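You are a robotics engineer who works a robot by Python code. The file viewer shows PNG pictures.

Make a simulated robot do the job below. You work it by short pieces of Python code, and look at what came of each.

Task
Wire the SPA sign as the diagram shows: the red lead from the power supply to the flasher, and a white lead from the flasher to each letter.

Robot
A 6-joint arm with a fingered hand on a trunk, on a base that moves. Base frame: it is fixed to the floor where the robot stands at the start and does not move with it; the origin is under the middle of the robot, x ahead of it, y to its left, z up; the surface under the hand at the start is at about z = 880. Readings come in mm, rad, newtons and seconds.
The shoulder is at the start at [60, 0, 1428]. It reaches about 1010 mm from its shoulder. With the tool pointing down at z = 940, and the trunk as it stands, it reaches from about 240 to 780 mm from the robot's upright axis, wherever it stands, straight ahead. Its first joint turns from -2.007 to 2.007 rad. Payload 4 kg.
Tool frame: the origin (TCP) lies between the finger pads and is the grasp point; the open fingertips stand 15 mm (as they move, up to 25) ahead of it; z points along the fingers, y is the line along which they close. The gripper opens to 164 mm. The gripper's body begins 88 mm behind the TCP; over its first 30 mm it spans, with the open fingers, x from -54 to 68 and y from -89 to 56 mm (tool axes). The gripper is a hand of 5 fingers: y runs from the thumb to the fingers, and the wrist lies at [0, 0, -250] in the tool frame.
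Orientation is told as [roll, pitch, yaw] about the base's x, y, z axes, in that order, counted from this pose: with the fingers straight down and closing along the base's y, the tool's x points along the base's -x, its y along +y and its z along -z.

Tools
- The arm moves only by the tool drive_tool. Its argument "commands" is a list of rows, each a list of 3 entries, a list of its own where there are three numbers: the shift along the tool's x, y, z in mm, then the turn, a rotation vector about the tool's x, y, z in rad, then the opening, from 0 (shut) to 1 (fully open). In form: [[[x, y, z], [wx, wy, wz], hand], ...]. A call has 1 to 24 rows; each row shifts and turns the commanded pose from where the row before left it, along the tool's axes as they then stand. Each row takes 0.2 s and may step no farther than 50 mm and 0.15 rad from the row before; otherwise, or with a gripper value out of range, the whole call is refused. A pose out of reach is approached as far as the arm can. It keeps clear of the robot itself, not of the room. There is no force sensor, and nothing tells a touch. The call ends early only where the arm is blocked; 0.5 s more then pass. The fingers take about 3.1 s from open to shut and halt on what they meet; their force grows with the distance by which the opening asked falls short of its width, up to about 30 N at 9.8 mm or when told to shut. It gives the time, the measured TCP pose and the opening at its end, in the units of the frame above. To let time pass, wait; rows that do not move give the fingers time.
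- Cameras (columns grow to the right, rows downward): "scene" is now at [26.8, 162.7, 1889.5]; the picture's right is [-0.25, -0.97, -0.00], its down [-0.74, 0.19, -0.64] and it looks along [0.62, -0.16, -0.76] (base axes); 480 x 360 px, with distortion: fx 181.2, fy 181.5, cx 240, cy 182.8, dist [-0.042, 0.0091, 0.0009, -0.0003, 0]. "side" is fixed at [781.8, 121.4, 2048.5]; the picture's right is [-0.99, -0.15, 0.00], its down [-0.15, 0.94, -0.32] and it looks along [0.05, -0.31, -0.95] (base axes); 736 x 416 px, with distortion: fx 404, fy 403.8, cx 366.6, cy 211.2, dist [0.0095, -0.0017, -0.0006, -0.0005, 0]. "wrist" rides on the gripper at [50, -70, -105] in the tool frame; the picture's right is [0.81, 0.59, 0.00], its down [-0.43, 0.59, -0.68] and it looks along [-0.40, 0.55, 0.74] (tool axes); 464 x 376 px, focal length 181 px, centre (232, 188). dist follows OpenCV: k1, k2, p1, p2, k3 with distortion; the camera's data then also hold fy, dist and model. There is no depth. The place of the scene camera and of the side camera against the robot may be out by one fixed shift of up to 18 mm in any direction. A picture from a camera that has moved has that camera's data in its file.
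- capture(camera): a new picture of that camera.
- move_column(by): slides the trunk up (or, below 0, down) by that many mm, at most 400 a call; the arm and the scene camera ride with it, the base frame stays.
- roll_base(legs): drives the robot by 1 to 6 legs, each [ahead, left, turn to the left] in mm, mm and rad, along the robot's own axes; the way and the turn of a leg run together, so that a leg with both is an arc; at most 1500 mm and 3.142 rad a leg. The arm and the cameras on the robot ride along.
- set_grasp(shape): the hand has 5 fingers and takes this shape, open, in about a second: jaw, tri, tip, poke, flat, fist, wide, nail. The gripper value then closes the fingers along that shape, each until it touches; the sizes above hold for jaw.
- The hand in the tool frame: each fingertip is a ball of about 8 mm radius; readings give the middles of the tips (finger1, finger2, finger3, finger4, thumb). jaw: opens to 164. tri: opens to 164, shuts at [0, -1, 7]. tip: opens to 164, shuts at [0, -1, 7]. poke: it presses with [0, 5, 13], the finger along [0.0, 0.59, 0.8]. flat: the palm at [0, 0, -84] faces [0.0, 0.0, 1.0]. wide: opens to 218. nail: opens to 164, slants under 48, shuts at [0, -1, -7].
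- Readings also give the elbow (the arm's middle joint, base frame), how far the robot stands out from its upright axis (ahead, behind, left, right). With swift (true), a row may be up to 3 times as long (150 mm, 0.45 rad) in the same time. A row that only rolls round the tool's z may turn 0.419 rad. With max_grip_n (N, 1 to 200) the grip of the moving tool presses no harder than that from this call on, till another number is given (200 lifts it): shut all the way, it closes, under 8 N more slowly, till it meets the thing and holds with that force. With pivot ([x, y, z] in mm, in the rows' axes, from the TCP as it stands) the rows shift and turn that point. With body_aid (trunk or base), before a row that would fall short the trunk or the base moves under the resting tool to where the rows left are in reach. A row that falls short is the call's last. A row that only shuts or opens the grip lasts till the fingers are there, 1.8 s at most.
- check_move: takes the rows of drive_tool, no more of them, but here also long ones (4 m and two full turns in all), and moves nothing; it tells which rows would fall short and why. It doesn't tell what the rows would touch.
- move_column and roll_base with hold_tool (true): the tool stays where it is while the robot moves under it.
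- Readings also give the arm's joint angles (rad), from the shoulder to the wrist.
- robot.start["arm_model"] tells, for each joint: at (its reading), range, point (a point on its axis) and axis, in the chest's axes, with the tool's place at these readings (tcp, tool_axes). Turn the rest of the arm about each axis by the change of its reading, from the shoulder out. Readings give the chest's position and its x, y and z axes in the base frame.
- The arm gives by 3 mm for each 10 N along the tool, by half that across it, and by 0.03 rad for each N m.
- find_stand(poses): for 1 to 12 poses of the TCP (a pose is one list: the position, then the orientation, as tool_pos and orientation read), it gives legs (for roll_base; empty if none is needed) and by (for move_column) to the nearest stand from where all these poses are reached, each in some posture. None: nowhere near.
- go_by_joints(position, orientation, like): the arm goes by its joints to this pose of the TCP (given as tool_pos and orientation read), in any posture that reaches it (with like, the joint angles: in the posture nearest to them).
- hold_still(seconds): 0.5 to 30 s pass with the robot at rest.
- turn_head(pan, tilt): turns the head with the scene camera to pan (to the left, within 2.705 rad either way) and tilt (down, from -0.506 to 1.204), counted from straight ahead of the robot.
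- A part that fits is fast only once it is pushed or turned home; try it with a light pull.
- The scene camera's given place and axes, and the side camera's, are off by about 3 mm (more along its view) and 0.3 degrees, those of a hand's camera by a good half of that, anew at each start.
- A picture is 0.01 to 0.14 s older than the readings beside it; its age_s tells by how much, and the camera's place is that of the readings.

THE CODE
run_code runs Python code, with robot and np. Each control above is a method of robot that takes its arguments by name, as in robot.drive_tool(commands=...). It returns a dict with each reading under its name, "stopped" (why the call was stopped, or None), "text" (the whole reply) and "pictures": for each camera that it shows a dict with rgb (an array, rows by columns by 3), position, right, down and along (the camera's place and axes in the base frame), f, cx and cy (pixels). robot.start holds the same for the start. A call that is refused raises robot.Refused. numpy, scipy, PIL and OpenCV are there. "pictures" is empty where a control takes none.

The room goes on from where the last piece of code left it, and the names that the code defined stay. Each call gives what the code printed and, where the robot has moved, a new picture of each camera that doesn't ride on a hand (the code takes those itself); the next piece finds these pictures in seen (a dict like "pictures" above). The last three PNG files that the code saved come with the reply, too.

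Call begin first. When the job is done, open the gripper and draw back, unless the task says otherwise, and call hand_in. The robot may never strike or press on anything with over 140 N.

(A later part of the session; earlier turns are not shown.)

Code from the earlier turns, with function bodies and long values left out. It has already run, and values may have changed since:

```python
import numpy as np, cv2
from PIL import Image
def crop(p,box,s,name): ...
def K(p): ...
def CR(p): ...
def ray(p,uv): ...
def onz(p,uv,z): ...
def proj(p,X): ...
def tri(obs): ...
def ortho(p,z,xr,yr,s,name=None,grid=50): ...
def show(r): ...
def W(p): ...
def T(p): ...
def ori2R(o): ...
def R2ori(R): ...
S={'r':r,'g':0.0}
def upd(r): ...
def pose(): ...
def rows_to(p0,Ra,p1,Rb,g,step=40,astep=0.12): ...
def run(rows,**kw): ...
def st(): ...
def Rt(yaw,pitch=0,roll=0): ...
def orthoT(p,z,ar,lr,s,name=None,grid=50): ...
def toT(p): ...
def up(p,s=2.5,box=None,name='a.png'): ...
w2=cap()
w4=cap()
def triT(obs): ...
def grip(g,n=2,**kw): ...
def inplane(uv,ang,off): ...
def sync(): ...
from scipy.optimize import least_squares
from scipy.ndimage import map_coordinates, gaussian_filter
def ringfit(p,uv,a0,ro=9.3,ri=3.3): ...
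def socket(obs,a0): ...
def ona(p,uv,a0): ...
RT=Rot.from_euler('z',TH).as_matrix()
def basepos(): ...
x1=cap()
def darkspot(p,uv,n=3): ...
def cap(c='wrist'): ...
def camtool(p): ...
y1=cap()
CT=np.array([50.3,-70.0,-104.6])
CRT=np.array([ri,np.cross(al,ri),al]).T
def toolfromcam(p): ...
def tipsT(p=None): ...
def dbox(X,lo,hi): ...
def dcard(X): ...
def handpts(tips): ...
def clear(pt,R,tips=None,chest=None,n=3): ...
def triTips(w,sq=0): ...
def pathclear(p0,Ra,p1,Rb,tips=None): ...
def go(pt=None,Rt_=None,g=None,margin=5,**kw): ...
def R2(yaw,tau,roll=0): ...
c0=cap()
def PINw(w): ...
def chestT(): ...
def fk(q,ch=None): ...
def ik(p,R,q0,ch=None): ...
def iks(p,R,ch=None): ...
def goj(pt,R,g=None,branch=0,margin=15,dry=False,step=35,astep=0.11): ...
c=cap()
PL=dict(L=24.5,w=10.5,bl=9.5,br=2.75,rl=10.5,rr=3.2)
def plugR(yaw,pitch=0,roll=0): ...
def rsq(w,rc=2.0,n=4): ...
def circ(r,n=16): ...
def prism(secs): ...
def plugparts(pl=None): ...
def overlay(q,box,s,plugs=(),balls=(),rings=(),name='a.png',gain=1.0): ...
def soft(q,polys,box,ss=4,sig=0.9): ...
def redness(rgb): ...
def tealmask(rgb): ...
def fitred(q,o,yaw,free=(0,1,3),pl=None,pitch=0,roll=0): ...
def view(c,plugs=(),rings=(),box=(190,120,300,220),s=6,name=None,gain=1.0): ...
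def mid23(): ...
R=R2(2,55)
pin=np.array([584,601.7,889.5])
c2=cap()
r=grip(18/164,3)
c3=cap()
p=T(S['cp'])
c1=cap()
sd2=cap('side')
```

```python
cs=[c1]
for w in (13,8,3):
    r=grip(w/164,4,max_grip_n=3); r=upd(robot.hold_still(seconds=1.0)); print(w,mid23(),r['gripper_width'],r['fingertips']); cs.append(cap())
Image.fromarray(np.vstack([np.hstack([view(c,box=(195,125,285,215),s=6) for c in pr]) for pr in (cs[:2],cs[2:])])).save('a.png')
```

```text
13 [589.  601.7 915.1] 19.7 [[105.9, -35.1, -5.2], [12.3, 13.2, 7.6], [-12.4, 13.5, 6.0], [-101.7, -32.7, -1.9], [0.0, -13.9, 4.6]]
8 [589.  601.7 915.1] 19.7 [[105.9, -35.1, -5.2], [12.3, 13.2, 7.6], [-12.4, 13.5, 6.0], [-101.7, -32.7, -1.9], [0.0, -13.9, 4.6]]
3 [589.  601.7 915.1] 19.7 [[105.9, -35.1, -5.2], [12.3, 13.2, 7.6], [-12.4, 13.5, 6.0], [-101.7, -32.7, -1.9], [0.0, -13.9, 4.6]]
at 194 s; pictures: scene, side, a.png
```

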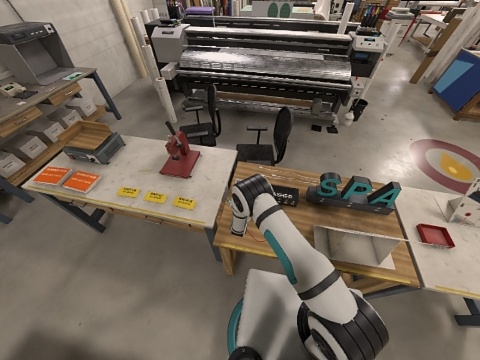

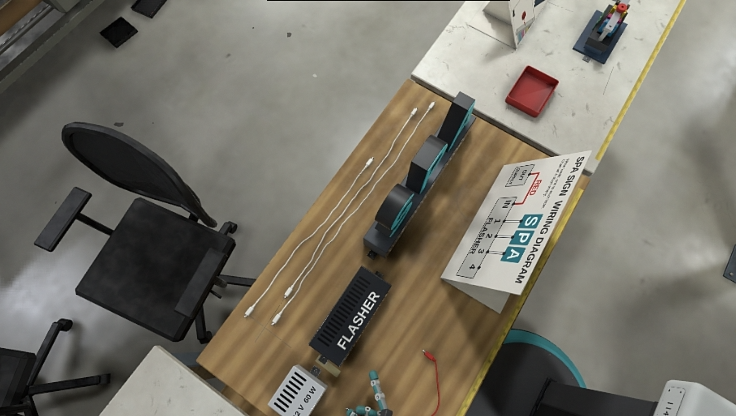

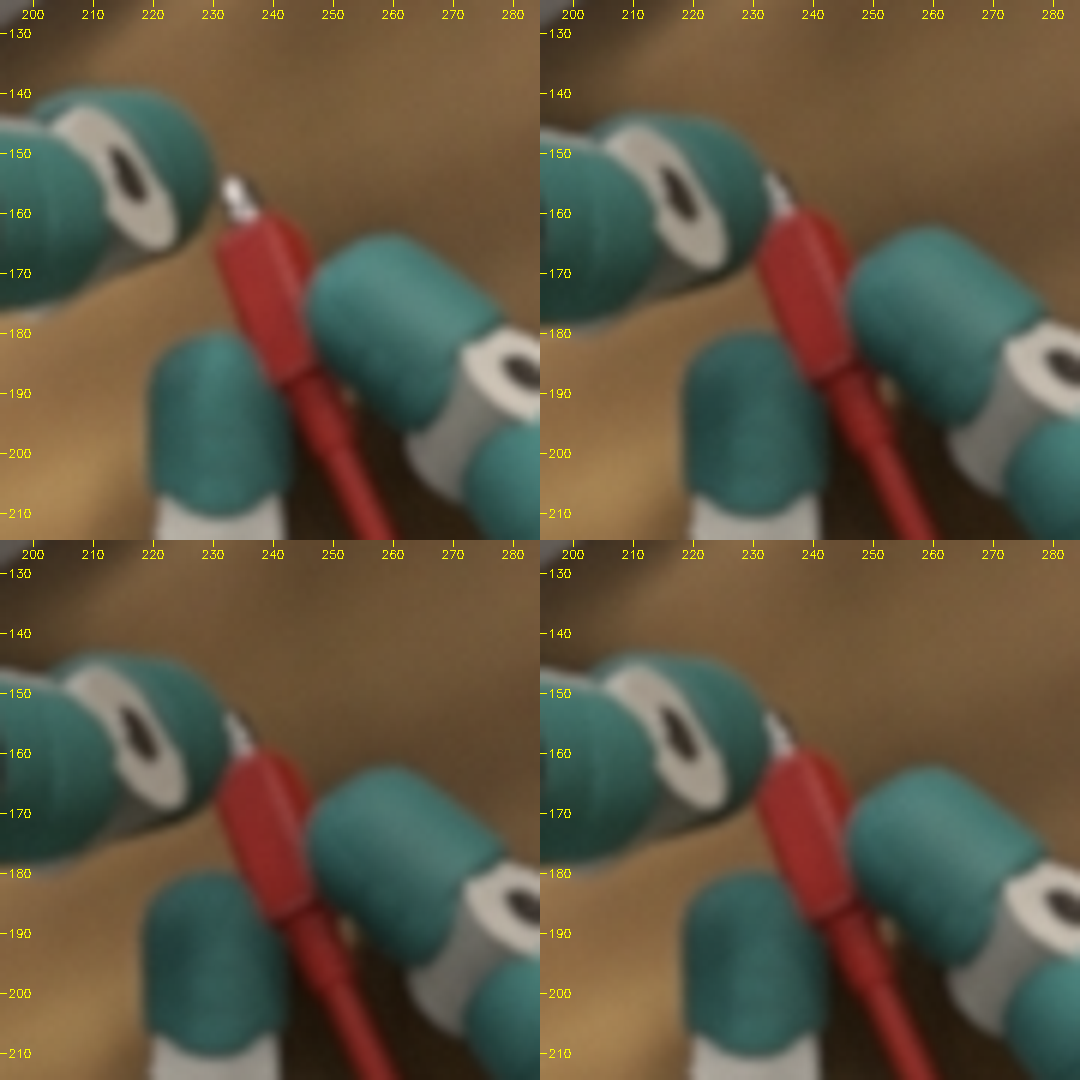

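```python
def redness(rgb):
    a=rgb.astype(float); m=(37*a[...,0]-72*a[...,1]+35*a[...,2])/37
    core=cv2.erode((m>0.55*np.percentile(m,93)).astype('u1'),np.ones((3,3),'u1')).astype(float)
    loc=gaussian_filter(m*core,1.5)/(gaussian_filter(core,1.5)+1e-6); far=gaussian_filter(core,1.5)<0.003
    loc[far]=np.median(m[core>0]); return np.clip(m/loc,0,1.0)
def fitred(q,o,yaw,free=(0,1,3),pl=None,pitch=0,roll=0,prior=None,dbg=False):
    x0=np.array([*o,yaw,pitch,roll],float); free=list(free)
    uv=proj(q,x0[:3]+np.vstack(plugparts(pl)[:2])@plugR(*x0[3:]).T); box=[int(uv[:,0].min()-6),int(uv[:,1].min()-6),int(uv[:,0].max()+7),int(uv[:,1].max()+7)]
    sub=q['rgb'][box[1]:box[3],box[0]:box[2]]; ob=redness(sub); wt=~tealmask(sub)
    def f(y):
        x=x0.copy(); x[free]+=y; Rp=plugR(*x[3:]); parts=plugparts(pl)[:2]+[prism([(-34,circ(2)),(-55,circ(2))])]
        r=((soft(q,[x[:3]+p@Rp.T for p in parts],box)-ob)*wt).ravel()
        return r if prior is None else np.r_[r,prior(x)]
    y=np.zeros(len(free)); h=np.array([.4,.4,.6,1.2,2,3])[free]
    for it in range(14):
        r0=f(y); J=np.array([(f(y+h*e)-f(y-h*e))/(2*h@e) for e in np.eye(len(y))]).T
        y=y-np.linalg.solve(J.T@J+1e-4*np.eye(len(y)),J.T@r0)*(0.8 if it<10 else 0.4)
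    x=x0.copy(); x[free]+=y
    if dbg: return x,ob,f(y)[:ob.size].reshape(ob.shape)
    return x,float((f(y)**2).sum())
def soft(q,polys,box,ss=8,sig=0.9):
    m=np.zeros(((box[3]-box[1])*ss,(box[2]-box[0])*ss),'u1')
    for X in polys:
        uv=((proj(q,X)+0.5-np.array(box[:2]))*ss-0.5)*16
        cv2.fillConvexPoly(m,cv2.convexHull(np.round(uv).astype(np.int32)),255,cv2.LINE_8,4)
    m=cv2.resize(m.astype('f4')/255,(box[2]-box[0],box[3]-box[1]),interpolation=cv2.INTER_AREA)
    return gaussian_filter(m,sig)
tests=[(c0,[603,602,886],3),(c,[603,602,886],3),(w2,[637.5,494.5,886],90),(w4,[637.5,494.5,886],90),(x1,[637.5,494.5,886],90),(y1,[633,89,886],-90)]
for L,w,rr in ((23,10,3.2),(24,10,3.2),(25,10,3.2),(24,9.4,3.2),(24,10.6,3.2),(24,10,2.8),(24,10,3.6)):
    pl=dict(PL,L=L,w=w,rr=rr); print(L,w,rr,[round(fitred(toT(p),o,yw,pl=pl)[1],1) for p,o,yw in tests])
x,ob,res=fitred(toT(c0),[603,602,886],3,dbg=True)
x,ob2,res2=fitred(toT(cs[3]),[608,602,912],2,free=(0,1,2,3,4),dbg=True); print(x)
big=lambda a:cv2.resize(np.clip(a*255,0,255).astype('u1'),(400,400),interpolation=cv2.INTER_NEAREST)
Image.fromarray(np.vstack([np.hstack([big(ob),big(res+.5)]),np.hstack([big(ob2),big(res2+.5)])])).save('a.png')
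```

```text
23 10 3.2 [11.4, 7.0, 7.9, 7.6, 8.0, 15.0]
24 10 3.2 [8.3, 6.5, 6.0, 6.5, 6.8, 14.6]
25 10 3.2 [6.4, 6.5, 5.0, 6.2, 6.0, 15.3]
24 9.4 3.2 [14.3, 10.6, 10.3, 11.7, 10.0, 21.1]
24 10.6 3.2 [6.7, 4.1, 4.0, 4.1, 5.4, 11.4]
24 10 2.8 [10.4, 7.0, 6.9, 7.1, 7.7, 14.2]
24 10 3.6 [7.2, 6.1, 5.3, 6.1, 6.3, 15.0]
[602.31748573 597.49940314 921.02661077   9.37719462 -20.5860756    0.        ]
at 194 s; pictures: a.png
```

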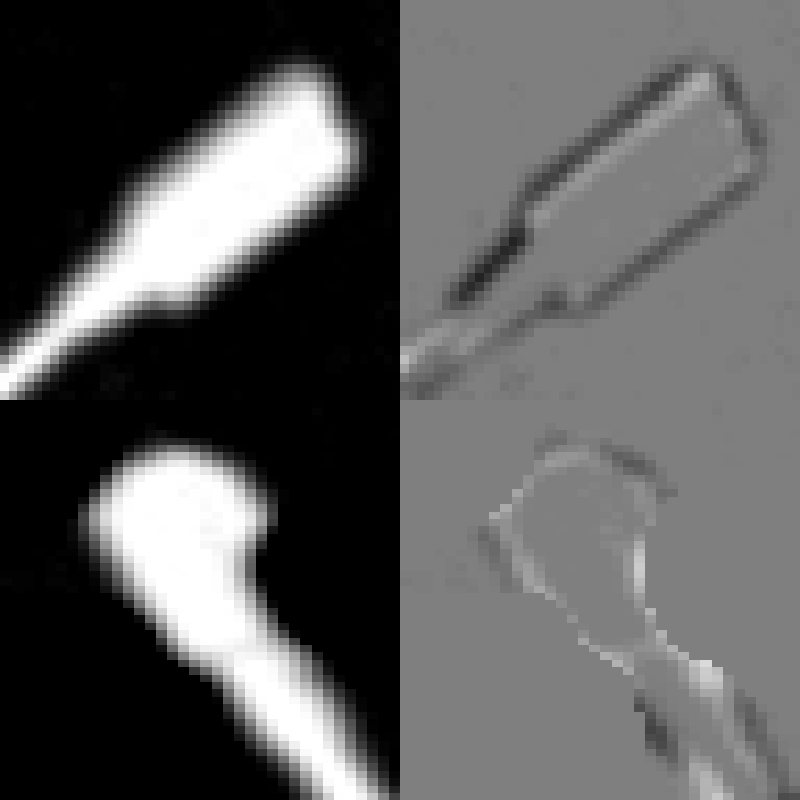

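```python
PL.update(L=25,w=10.8,rr=3.4)
x,e=fitred(toT(c2),[605,602,886.3],2); print('on table',np.round(x,1),e)
tp,tR=toolfromcam(c2); q2=toT(c2)
Rp=plugR(*x[3:]); 
for nm_,s in (('tip',9.5),('front',0),('rear',-25)):
    X=x[:3]+Rp[:,0]*s; print(nm_,np.round(tR.T@(W(X)-tp),1),np.round(proj(q2,X),1))
print(c2['tips'])
camT=dict(c2); camT['position']=CT; camT['right'],camT['down'],camT['along']=CRT.T
a=overlay(q2,(220,145,265,210),12,[(x[:3],Rp)],name=None)
b=up(c2,12,(220,145,265,210),None); b2=up(cs[3],12,(220,145,265,210),None)
Image.fromarray(np.hstack([a,b,b2])).save('a.png')
```

```text
on table [608.6 601.3 886.3   2.9   0.    0. ] 8.195599914077917
tip [-0.3  2.  34.7] [233.4 155. ]
front [-0.2  7.5 26.9] [237.2 164. ]
rear [ 0.2 21.9  6.5] [247.9 189.3]
[[ 109.8  -36.7   -7.1]
 [  13.    15.1    6.6]
 [ -13.3   15.1    7.2]
 [-109.8  -36.2   -8.6]
 [   0.2  -18.6    4.6]]
at 194 s; pictures: a.png
```

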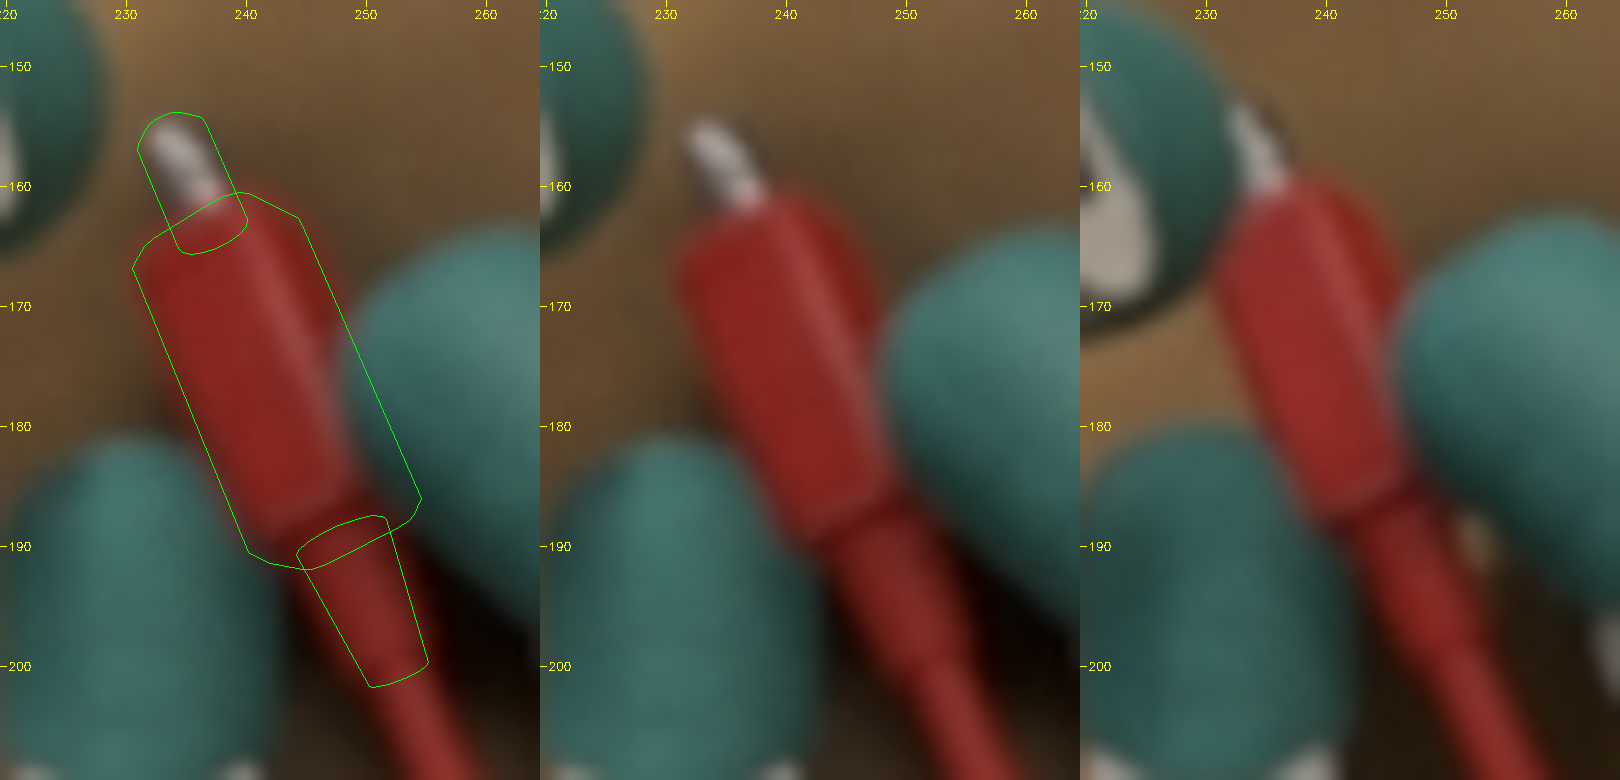

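```python
def onx(uv,x=0.0):
    d=ray(camT,np.array(uv,float)); return CT+d*((x-CT[0])/d[0])
for a,b in (((233.4,155.0),(247.9,189.3)),((232.4,153.3),(245.7,188.0))):
    A,B=onx(a),onx(b); d=(A-B); print(np.round(A,1),np.round(B,1),np.linalg.norm(d),np.degrees(np.arctan2(d[2],-d[1])))
TIP=np.array([0,1.0,35.0])
SOCK={'OUT':np.array([687.5,643.3,916.3]),'IN':np.array([686.8,498.1,916.6]),'1':np.array([686.4,438.1,916.7]),'2':np.array([686,394.9,916.7]),'3':np.array([685.6,352.0,916.7]),
      'S':np.array([743.3,122.3,916.6]),'P':np.array([743.3,-47.4,916.6]),'A':np.array([743.3,-216.8,916.6])}
R=R2(0,57)
go(SOCK['OUT']+[-40,-20,3]-R@TIP,R,step=15); st()
go(SOCK['OUT']+[-12,0,0]-R@TIP,R,step=10); st(); print(S['r']['fingertips'])
d1=cap(); 
def tipW(c,TIPv=None):
    tp,tR=toolfromcam(c); v=TIP if TIPv is None else TIPv
    return np.round(T((tp+tR@v+c['tp']+c['tR']@v)/2),1)
print(tipW(d1))
view(d1,rings=[SOCK['OUT']],box=(195,115,275,205),s=11,name='a.png')
```

```text
[ 0.   1.5 33.7] [ 0.  22.2  6.9] 33.857197431595836 52.32439737146356
[ 0.  -0.  34.6] [ 0.  18.6  5.4] 34.60333859043945 57.37904945012538
t 197.2 TCP(table) [617.  621.8 937.2] rpy(table,deg) [-56.9  -0.1  89.8] w 19.7 q [-0.752, 1.367, 0.0, 1.557, -2.264, 0.845, -0.197]
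t 198.5 TCP(table) [646.8 645.  934.5] rpy(table,deg) [-56.9  -0.1  89.8] w 19.7 q [-0.745, 1.407, 0.0, 1.428, -2.206, 0.789, -0.291]
[[105.9, -35.1, -5.2], [12.3, 13.2, 7.6], [-12.4, 13.5, 6.0], [-101.7, -32.7, -1.9], [0.0, -13.9, 4.6]]
[675.  643.7 915.4]
at 199 s; pictures: scene, side, a.png
```

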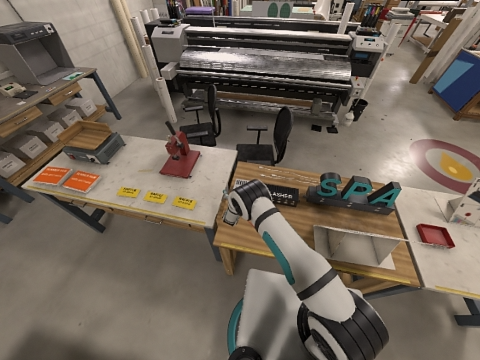

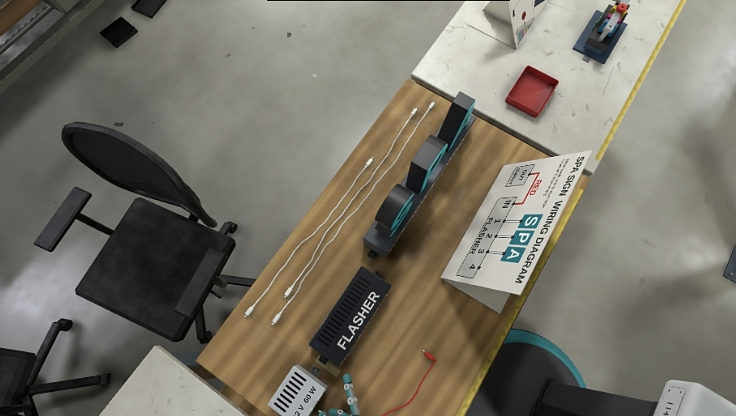

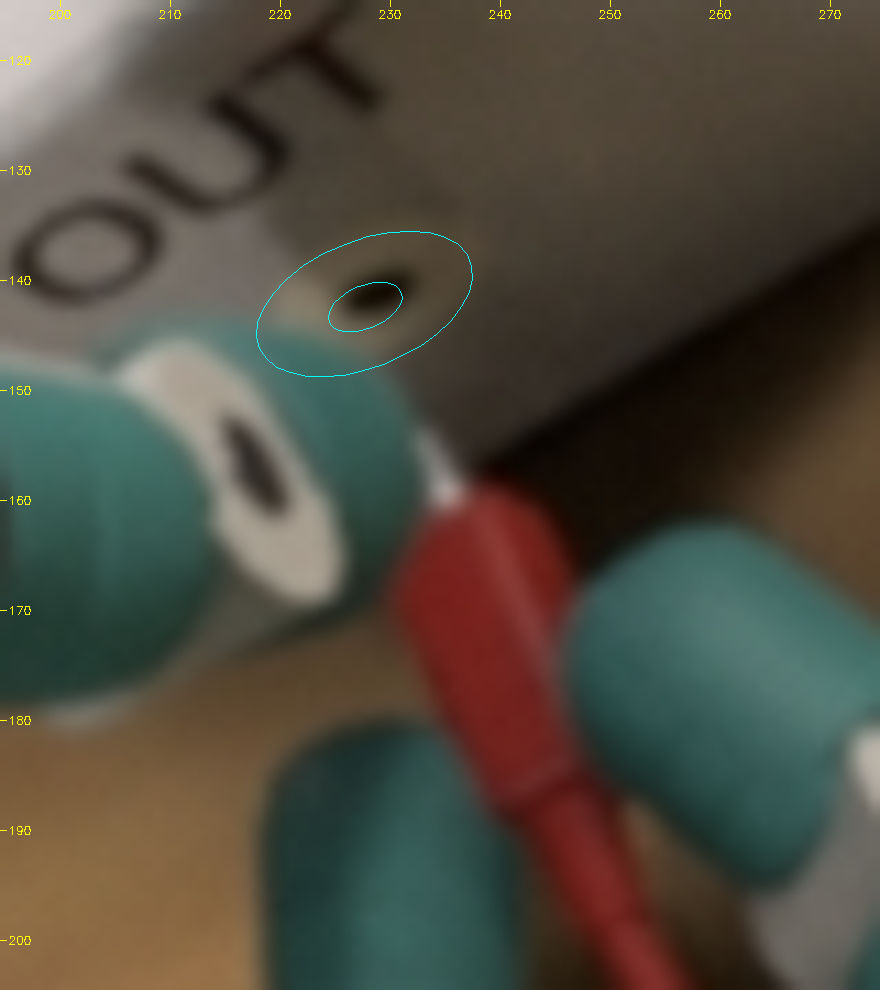

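```python
def rel(uv,dz=0.0,TIPv=None):
    "hole relative to the barrel's tip (table axes), if the hole is dz above the tip"
    Rm=RT.T@S['cR']; v=TIP if TIPv is None else TIPv
    o=Rm@(CT-v); d=Rm@ray(camT,np.array(uv,float)); return np.round(o+d*((dz-o[2])/d[2]),1)
def mv(d,step=5,**kw): return go(T(S['cp'])+np.array(d,float),RT.T@S['cR'],step=step,margin=None,chk=False,blend=0,**kw)
TIP=onx((232.4,153.3)); print(TIP,tipW(d1))
h=darkspot(d1,(228.7,141.2),3); print(h,rel(h),rel(h,2),rel(h,-2))
e=rel(h); mv([e[0]-5,e[1],0.3]); d2=cap(); print(tipW(d2))
view(d2,rings=[],box=(205,125,265,195),s=14,name='a.png',gain=1.6)
```

```text
[ 0.         -0.00947434 34.58806191] [675.2 643.7 916.4]
[229.28430578 140.92466409] [12.6 -1.5  0. ] [11.2 -2.2  2. ] [13.9 -0.8 -2. ]
[682.7 640.9 918.5]
at 202 s; pictures: scene, side, a.png
```

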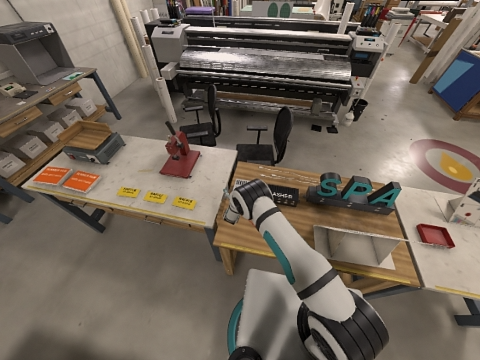

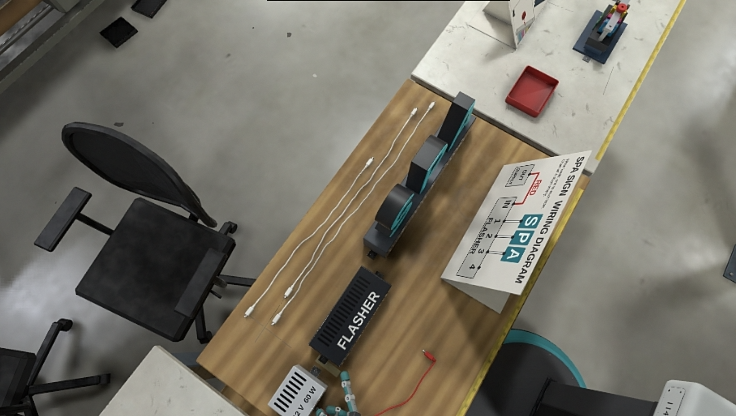

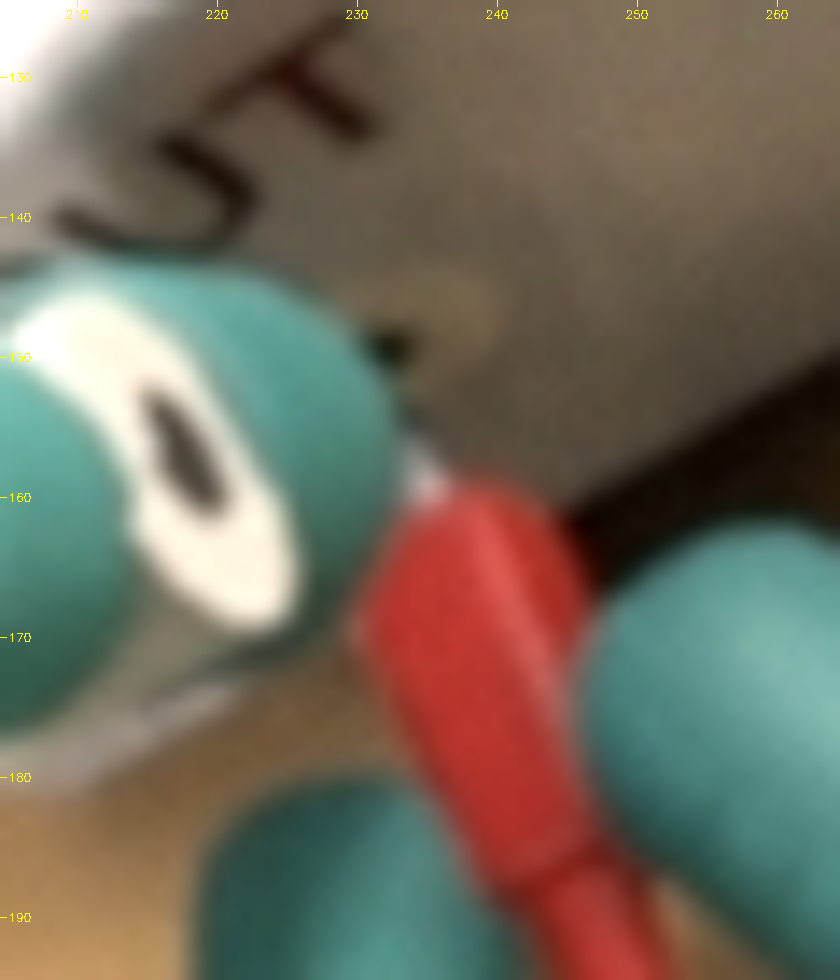

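```python
def strip(cs_,box=(215,135,260,200),s=8,gain=1.6,name='a.png'):
    ims=[view(c,box=box,s=s,gain=gain) for c in cs_]
    Image.fromarray(np.hstack(ims)).save(name)
ds=[d2]
for d in ([3,0,-0.7],[2.5,0,0],[2.5,0,0]):
    mv(d); c=cap(); ds.append(c); print(tipW(c),np.round(T(S['cp']+S['cR']@TIP),1),c['tips'][[1,2,4]].tolist())
strip(ds)
```

```text
[687.3 641.8 916.9] [686.3 642.4 916.3] [[12.3, 13.2, 7.6], [-12.4, 13.5, 6.0], [0.0, -13.9, 4.6]]
[688.7 642.4 918.1] [688.8 642.4 916.3] [[12.3, 13.2, 7.6], [-12.4, 13.5, 6.0], [0.0, -13.9, 4.6]]
[689.5 642.5 918. ] [691.3 642.4 916.3] [[12.3, 13.2, 7.6], [-12.4, 13.5, 6.0], [0.0, -13.9, 4.6]]
at 206 s; pictures: scene, side, a.png
```

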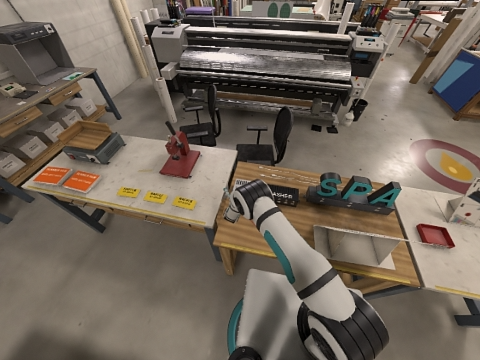

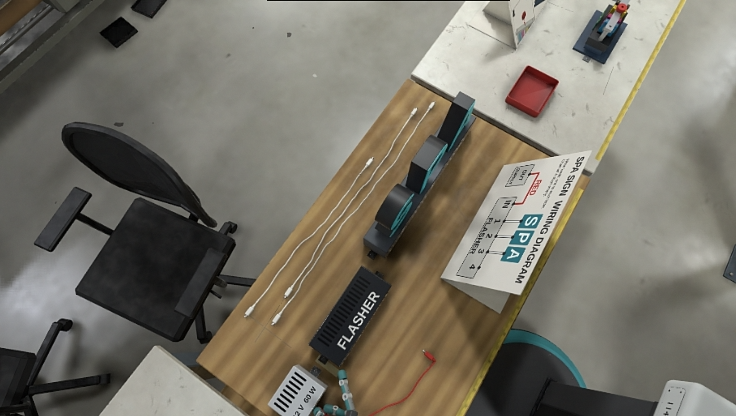

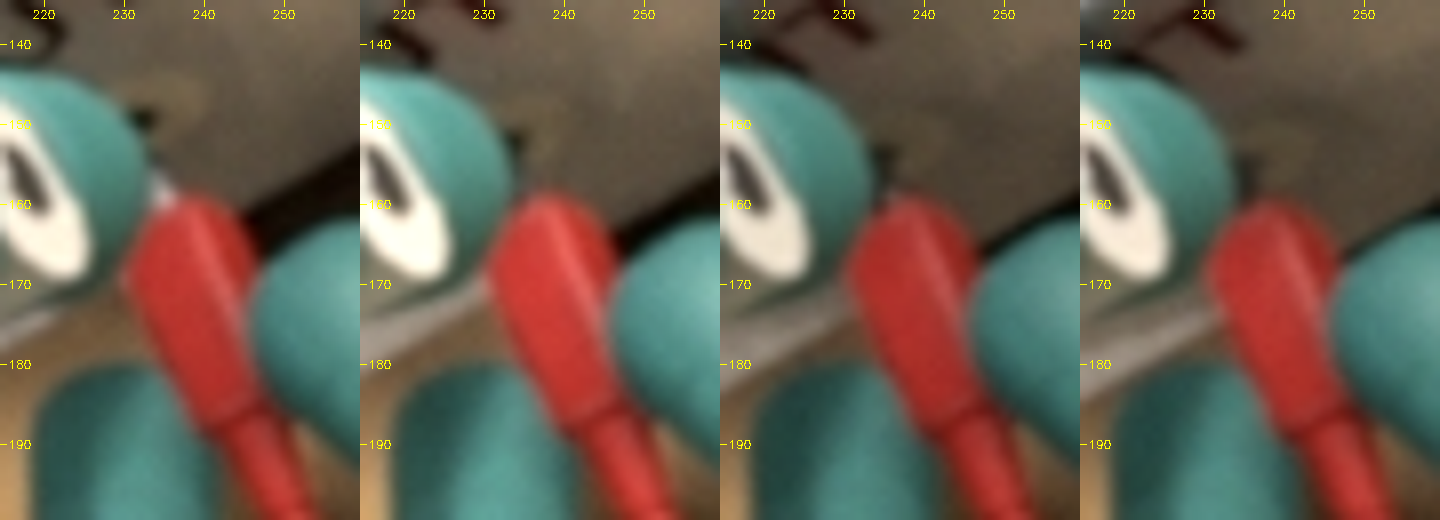

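```python
def shift(a,b,box,chan='gray',init=(0,0)):
    def ch(p):
        x=p['rgb'].astype(float)
        if chan=='gray': g=np.log(x.mean(2)+8); return gaussian_filter(g,0.6)-gaussian_filter(g,4)
        if chan=='red': return gaussian_filter((x[...,0]-x[...,1])/(x.sum(2)+20),0.6)
    A,B=ch(a),ch(b); V,U=np.mgrid[box[1]:box[3],box[0]:box[2]]; t=A[V,U].ravel(); t=(t-t.mean())/t.std()
    def f(d):
        s=map_coordinates(B,[V+d[1],U+d[0]],order=3).ravel(); return (s-s.mean())/s.std()-t
    best=min(((np.sum(f((i+init[0],j+init[1]))**2),i+init[0],j+init[1]) for i in range(-3,4) for j in range(-3,6)))
    s=least_squares(f,np.array(best[1:],float)+0.01,diff_step=None); return np.round(s.x,2)
for a,b in zip(ds,ds[1:]):
    print('text',shift(a,b,(214,124,236,141)),'plug front',shift(a,b,(231,156,248,170),'red'),'rear',shift(a,b,(238,182,252,194)),'f2',shift(a,b,(255,158,275,170)))
up(ds[-1],5,(150,70,330,250),'a.png')
```

```text
text [1.02 3.16] plug front [-0.28  0.38] rear [ 0.02 -0.03] f2 [1.09 0.14]
text [1.72 2.36] plug front [-0.17  0.41] rear [-0.05  0.02] f2 [1.59 0.6 ]
text [0.85 1.2 ] plug front [-0.01  0.2 ] rear [0.11 0.49] f2 [0.88 0.36]
at 206 s; pictures: a.png
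```

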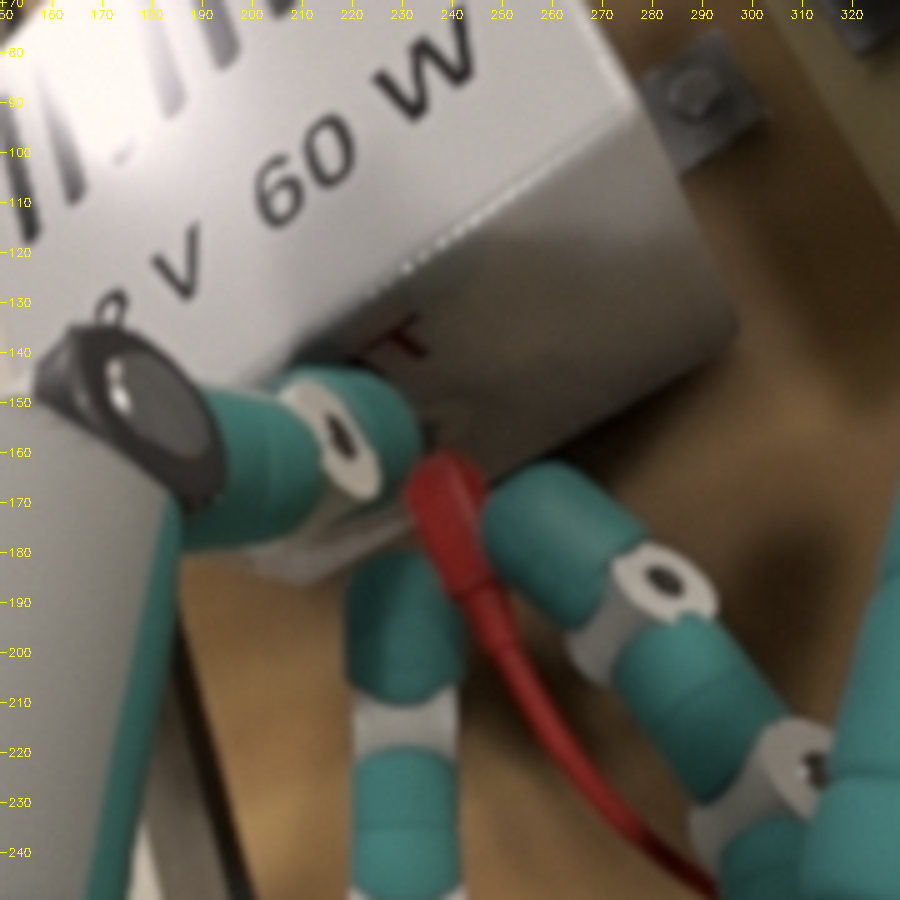

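```python
def prog(a,b,tb=(222,128,240,146)):
    print('  box',shift(a,b,(225,100,275,130)),'plug front',shift(a,b,(231,156,248,170),'red'),'rear',shift(a,b,(238,182,252,194)))
for d in ([2,0,0],[2,0,0]):
    mv(d); c=cap(); ds.append(c); print(tipW(c),np.round(T(S['cp']+S['cR']@TIP),1),c['tips'].tolist()); prog(ds[-2],ds[-1])
strip(ds[-4:])
```

```text
[691.1 642.7 918.3] [693.3 642.4 916.3] [[105.9, -35.1, -5.2], [12.3, 13.2, 7.6], [-12.4, 13.5, 6.0], [-101.7, -32.7, -1.9], [0.0, -13.9, 4.6]]
  box [1.13 1.91] plug front [-0.15  0.6 ] rear [0.37 0.32]
[695.6 641.5 918.9] [695.3 642.4 916.3] [[105.9, -35.1, -5.2], [11.3, 13.0, 5.8], [-11.6, 12.3, 6.3], [-101.7, -32.7, -1.9], [0.0, -13.9, 4.6]]
  box [3.61 3.39] plug front [-0.2  2.5] rear [1.57 3.53]
at 210 s; pictures: scene, side, a.png
```

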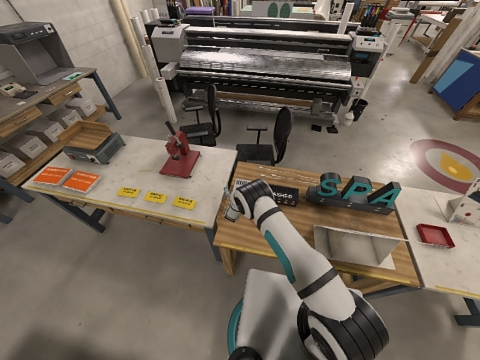

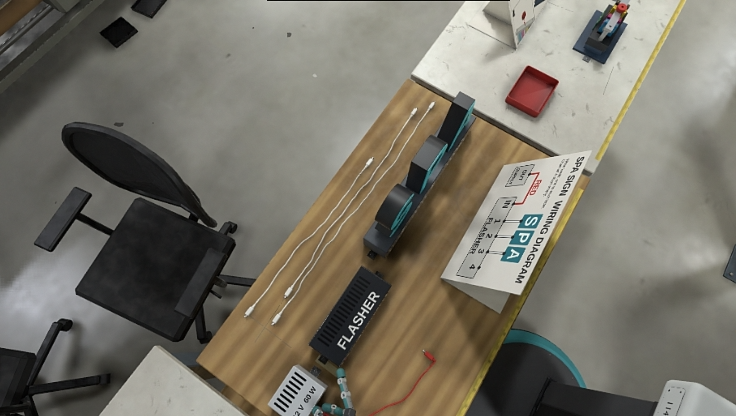

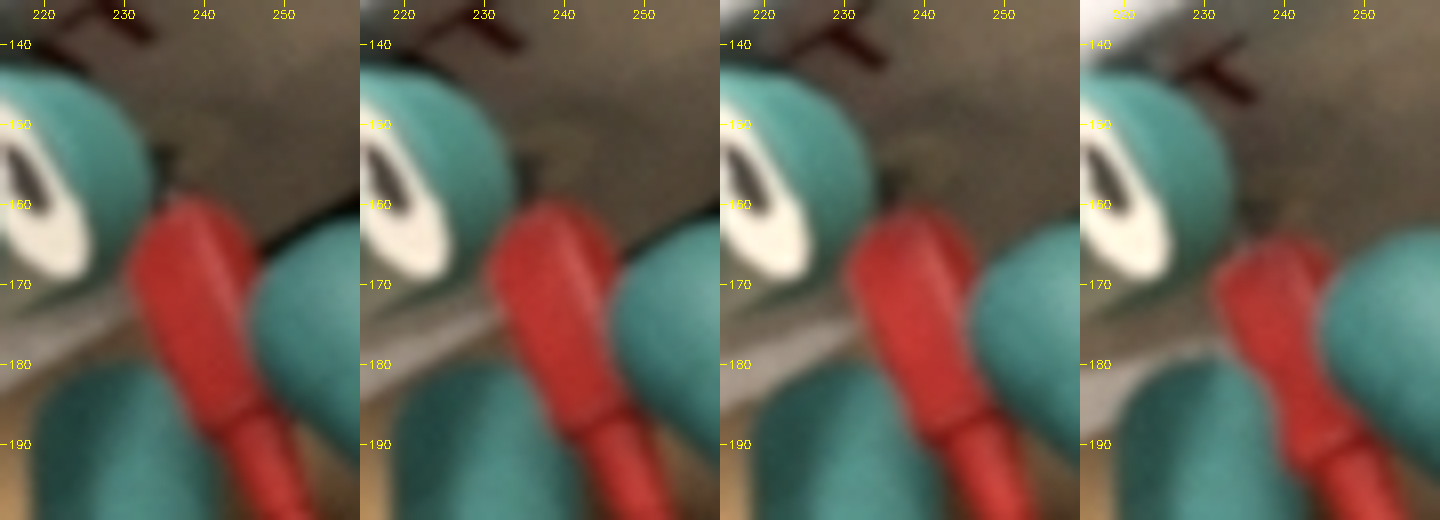

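```python
es=[ds[-1]]
for d in ([-1.2,0,0],[0,-2,0],[0,4,0],[0,-2,0]):
    mv(d); c=cap(); es.append(c); print(tipW(c),np.round(T(S['cp']+S['cR']@TIP),1)); prog(es[-2],es[-1])
strip(es,box=(222,145,262,205),s=8,gain=2)
```

```text
[693.8 643.1 918.2] [694.1 642.4 916.3]
  box [ 0.22 -1.76] plug front [ 0.19 -0.76] rear [-0.36 -0.51]
[693.4 640.5 917.9] [694.1 640.4 916.3]
  box [-3.5   0.54] plug front [-0.69 -0.03] rear [-0.22 -0.09]
[693.5 644.3 917.8] [694.1 644.4 916.3]
  box [ 1.94 -0.91] plug front [ 1.08 -0.91] rear [-0.35  0.04]
[694.7 643.6 917.8] [694.1 642.4 916.3]
  box [-0.82 -0.11] plug front [-0.38  0.25] rear [0.1  0.02]
at 217 s; pictures: scene, side, a.png
```

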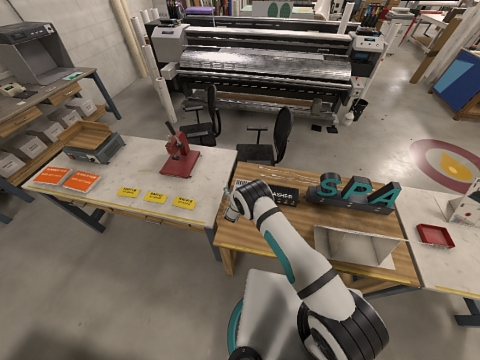

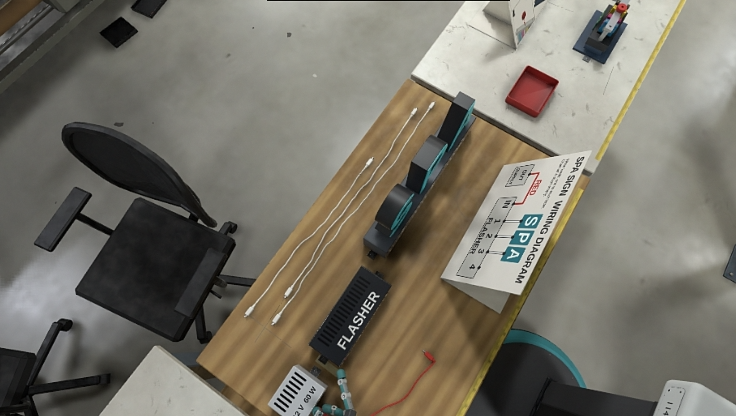

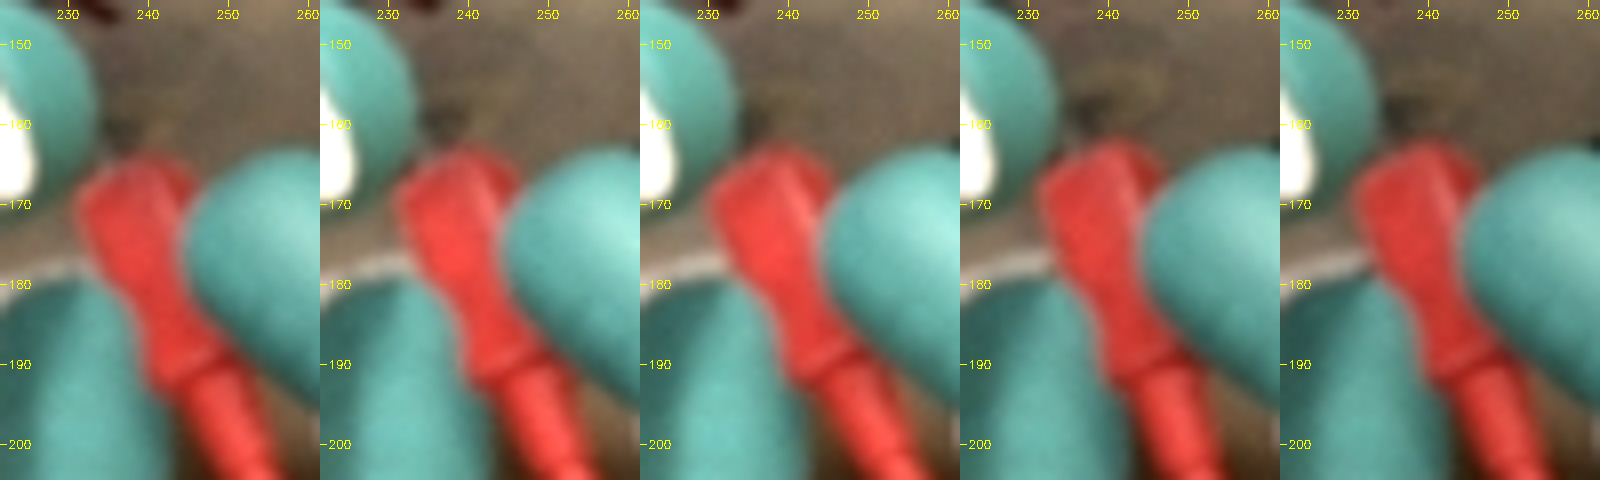

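```python
fs=[es[-1]]
for d in ([-2,0,0],[-2,0,0],[-8,0,0]):
    mv(d); c=cap(); fs.append(c); print(tipW(c),np.round(T(S['cp']+S['cR']@TIP),1),c['tips'][[1,2,4]].tolist()); prog(fs[-2],fs[-1])
strip(fs,box=(222,135,262,205),s=10,gain=2)
```

```text
[690.6 642.4 917.6] [692.1 642.4 916.3] [[11.3, 13.0, 5.8], [-11.6, 12.3, 6.3], [0.0, -13.9, 4.6]]
  box [-2.84 -1.31] plug front [-0.25  0.32] rear [0.16 0.13]
[690.1 642.  917.3] [690.1 642.4 916.3] [[11.3, 13.0, 5.8], [-11.6, 12.3, 6.3], [0.0, -13.9, 4.6]]
  box [-2.93 -0.13] plug front [-0.01 -0.09] rear [ 0.05 -0.03]
[681.6 643.4 917.3] [682.1 642.4 916.3] [[11.3, 13.0, 5.8], [-11.6, 12.3, 6.3], [0.0, -13.9, 4.6]]
  box [-5.11 -0.64] plug front [ 1.28 -1.04] rear [-0.08  0.1 ]
at 223 s; pictures: scene, side, a.png
```

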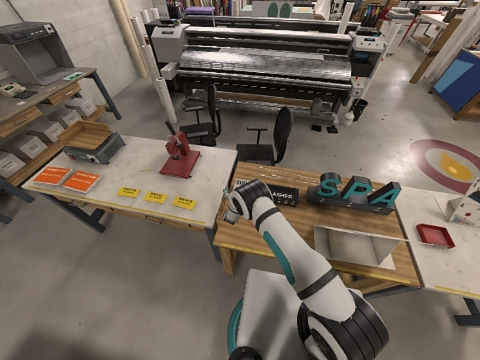

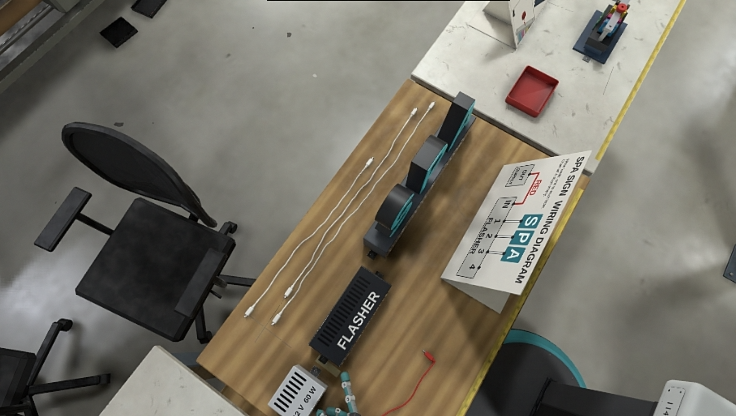

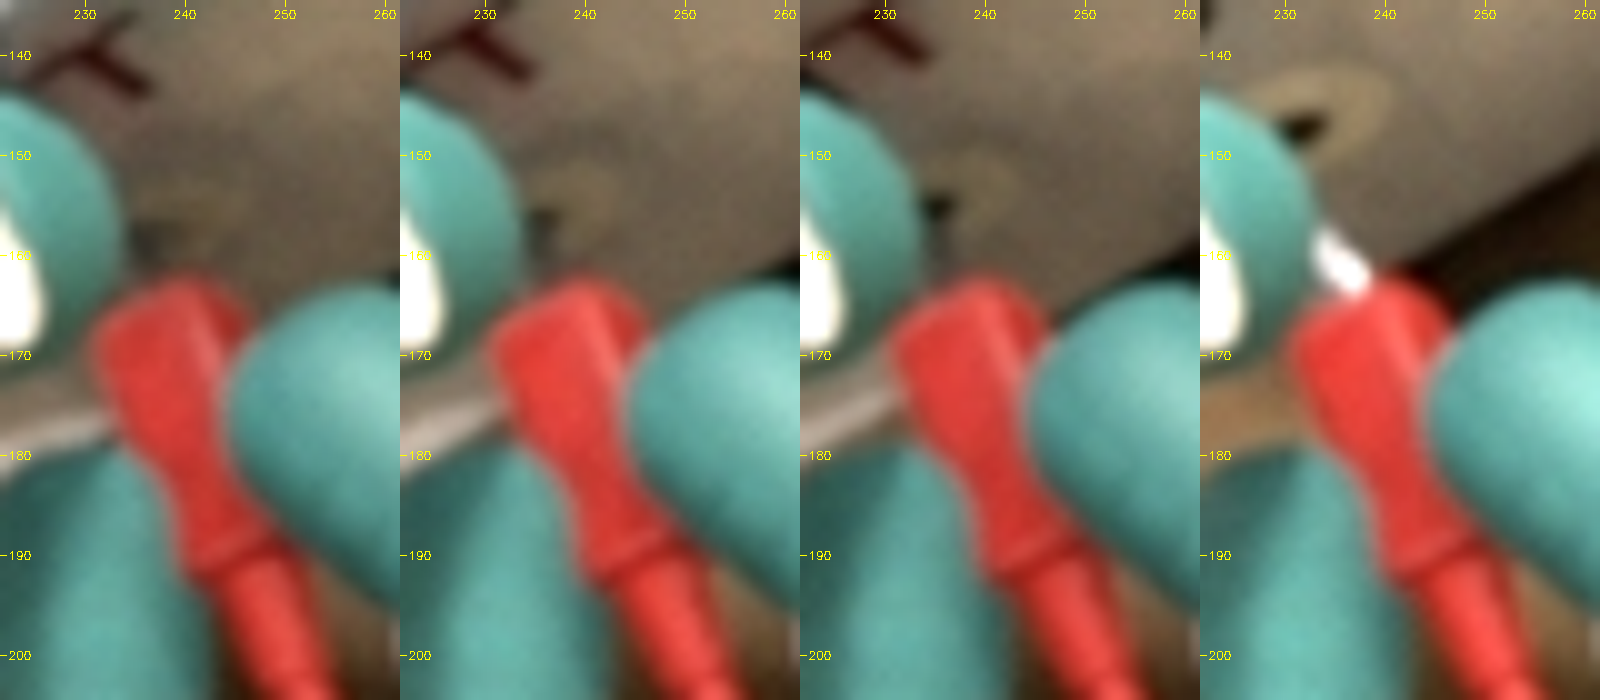

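```python
def hp(p):
    g=np.log(p['rgb'].astype(float).mean(2)+10); return gaussian_filter(g,0.7)-gaussian_filter(g,3)
def camAt(pt,R):
    q=dict(camT); q['position']=pt+R@CT; q['right'],q['down'],q['along']=(R@CRT).T; return q
class Track:
    "hand translation (table axes) against a box, from its printed faces"
    def __init__(s,c,pt,R,a0,lr,amax=90,maskpoly=None):
        s.R=R; s.pt=np.array(pt,float); q=camAt(s.pt,R); H=hp(c)
        V,U=np.mgrid[8:200,120:345]; uv=np.c_[U.ravel(),V.ravel()].astype(float); d=ray(q,uv); o=q['position']
        Xf=o+d*((a0-o[0])/d[:,:1]); Xt=o+d*((955.5-o[2])/d[:,2:])
        f=(d[:,0]>0)&(Xf[:,2]>884)&(Xf[:,2]<955.5)&(Xf[:,1]>lr[0]-2)&(Xf[:,1]<lr[1]+2)
        t=(d[:,2]<0)&(Xt[:,0]>a0)&(Xt[:,0]<a0+amax)&(Xt[:,1]>lr[0]-2)&(Xt[:,1]<lr[1]+2)
        s.free=np.ones((376,464),'u1')
        cv2.fillPoly(s.free,[np.array([[0,376],[0,130],[150,126],[200,136],[228,138],[240,152],[252,156],[270,153],[300,180],[335,180],[340,90],[365,0],[464,0],[464,376]])],0)
        gy,gx=np.gradient(H); m=(f|t)&(s.free[V,U].ravel()>0)&(gaussian_filter(np.hypot(gx,gy),1.5)[V,U].ravel()>0.02)
        s.X=np.where(f[:,None],Xf,Xt)[m]; s.t=H[V,U].ravel()[m]
    def __call__(s,c,guess):
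        H=hp(c); uv=proj(camAt(np.array(guess,float),s.R),s.X); ok=map_coordinates(s.free.astype(float),[uv[:,1],uv[:,0]],order=1)>0.99
        X=s.X[ok]; t=s.t[ok]; from scipy.ndimage import spline_filter; Hs=spline_filter(H)
        def f(d):
            uv=proj(camAt(guess+d,s.R),X); return map_coordinates(Hs,[uv[:,1],uv[:,0]],order=3,prefilter=False)-t
        st_=min(((np.abs(f(np.array([i,j,0.]))).sum(),i,j) for i in(-3,-1.5,0,1.5) for j in(-1.5,0,1.5)))
        r=least_squares(f,[st_[1]+.01,st_[2]+.01,.01],loss='soft_l1',f_scale=0.03); return guess+r.x
def cmdT(): return T(S['cp']),RT.T@S['cR']
pt,Rm=cmdT(); trk=Track(fs[-1],pt,Rm,688,(582,703)); print(len(trk.X))
for c,dd in zip(ds+es[1:]+fs[1:],[[1.2,0,.7],[4.2,0,0],[6.7,0,0],[9.2,0,0],[11.2,0,0],[13.2,0,0],[12,0,0],[12,-2,0],[12,2,0],[12,0,0],[10,0,0],[8,0,0],[0,0,0]]):
    print(dd,np.round(trk(c,pt+dd)-pt-dd,2))
```

```text
7300
[1.2, 0, 0.7] [ 0.3  -1.21  0.22]
[4.2, 0, 0] [ 0.81 -0.97 -0.07]
[6.7, 0, 0] [ 0.44 -0.65  0.62]
[9.2, 0, 0] [-0.6  -0.3   0.38]
[11.2, 0, 0] [-0.82 -0.53  0.35]
[13.2, 0, 0] [ 0.51 -1.19  1.01]
[12, 0, 0] [ 0.92 -0.48  0.74]
[12, -2, 0] [ 0.26 -0.01  0.03]
[12, 2, 0] [ 0.1  -0.87  0.54]
[12, 0, 0] [-0.17  0.08  0.29]
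[10, 0, 0] [-0.22 -0.7   0.28]
[8, 0, 0] [ 0.54 -0.41  0.12]
[0, 0, 0] [ 0.  0. -0.]
at 223 s; pictures: none, as the robot has not moved
```

```python
def plugshift(a,b): return shift(a,b,(238,184,254,198))
mv([5,-8,0]); g0=cap(); gs=[g0]
for i in range(7):
    mv([0.9,0,0]); c=cap(); gs.append(c); p,_=cmdT(); t=trk(c,p); ps=plugshift(g0,c)
    print(np.round(p-pt,1),np.round(t-pt,2),ps)
    if ps[1]>0.45: break
strip([gs[0],gs[-3],gs[-2],gs[-1]],box=(215,140,255,205),s=10,gain=2)
```

```text
[ 5.9 -8.   0. ] [ 5.62 -9.09 -0.08] [0.11 0.04]
[ 6.8 -8.   0. ] [ 6.88 -9.06 -0.52] [0.11 0.05]
[ 7.7 -8.   0. ] [ 7.45 -8.43  0.18] [0.1  0.01]
[ 8.6 -8.   0. ] [ 7.72 -8.48 -0.26] [0.12 0.02]
[ 9.5 -8.   0. ] [ 9.46 -8.65 -0.62] [ 0.16 -0.02]
[10.4 -8.   0. ] [ 9.89 -8.77 -0.25] [0.15 0.  ]
[11.3 -8.   0. ] [10.7  -8.68  0.29] [0.09 0.23]
at 232 s; pictures: scene, side, a.png
```

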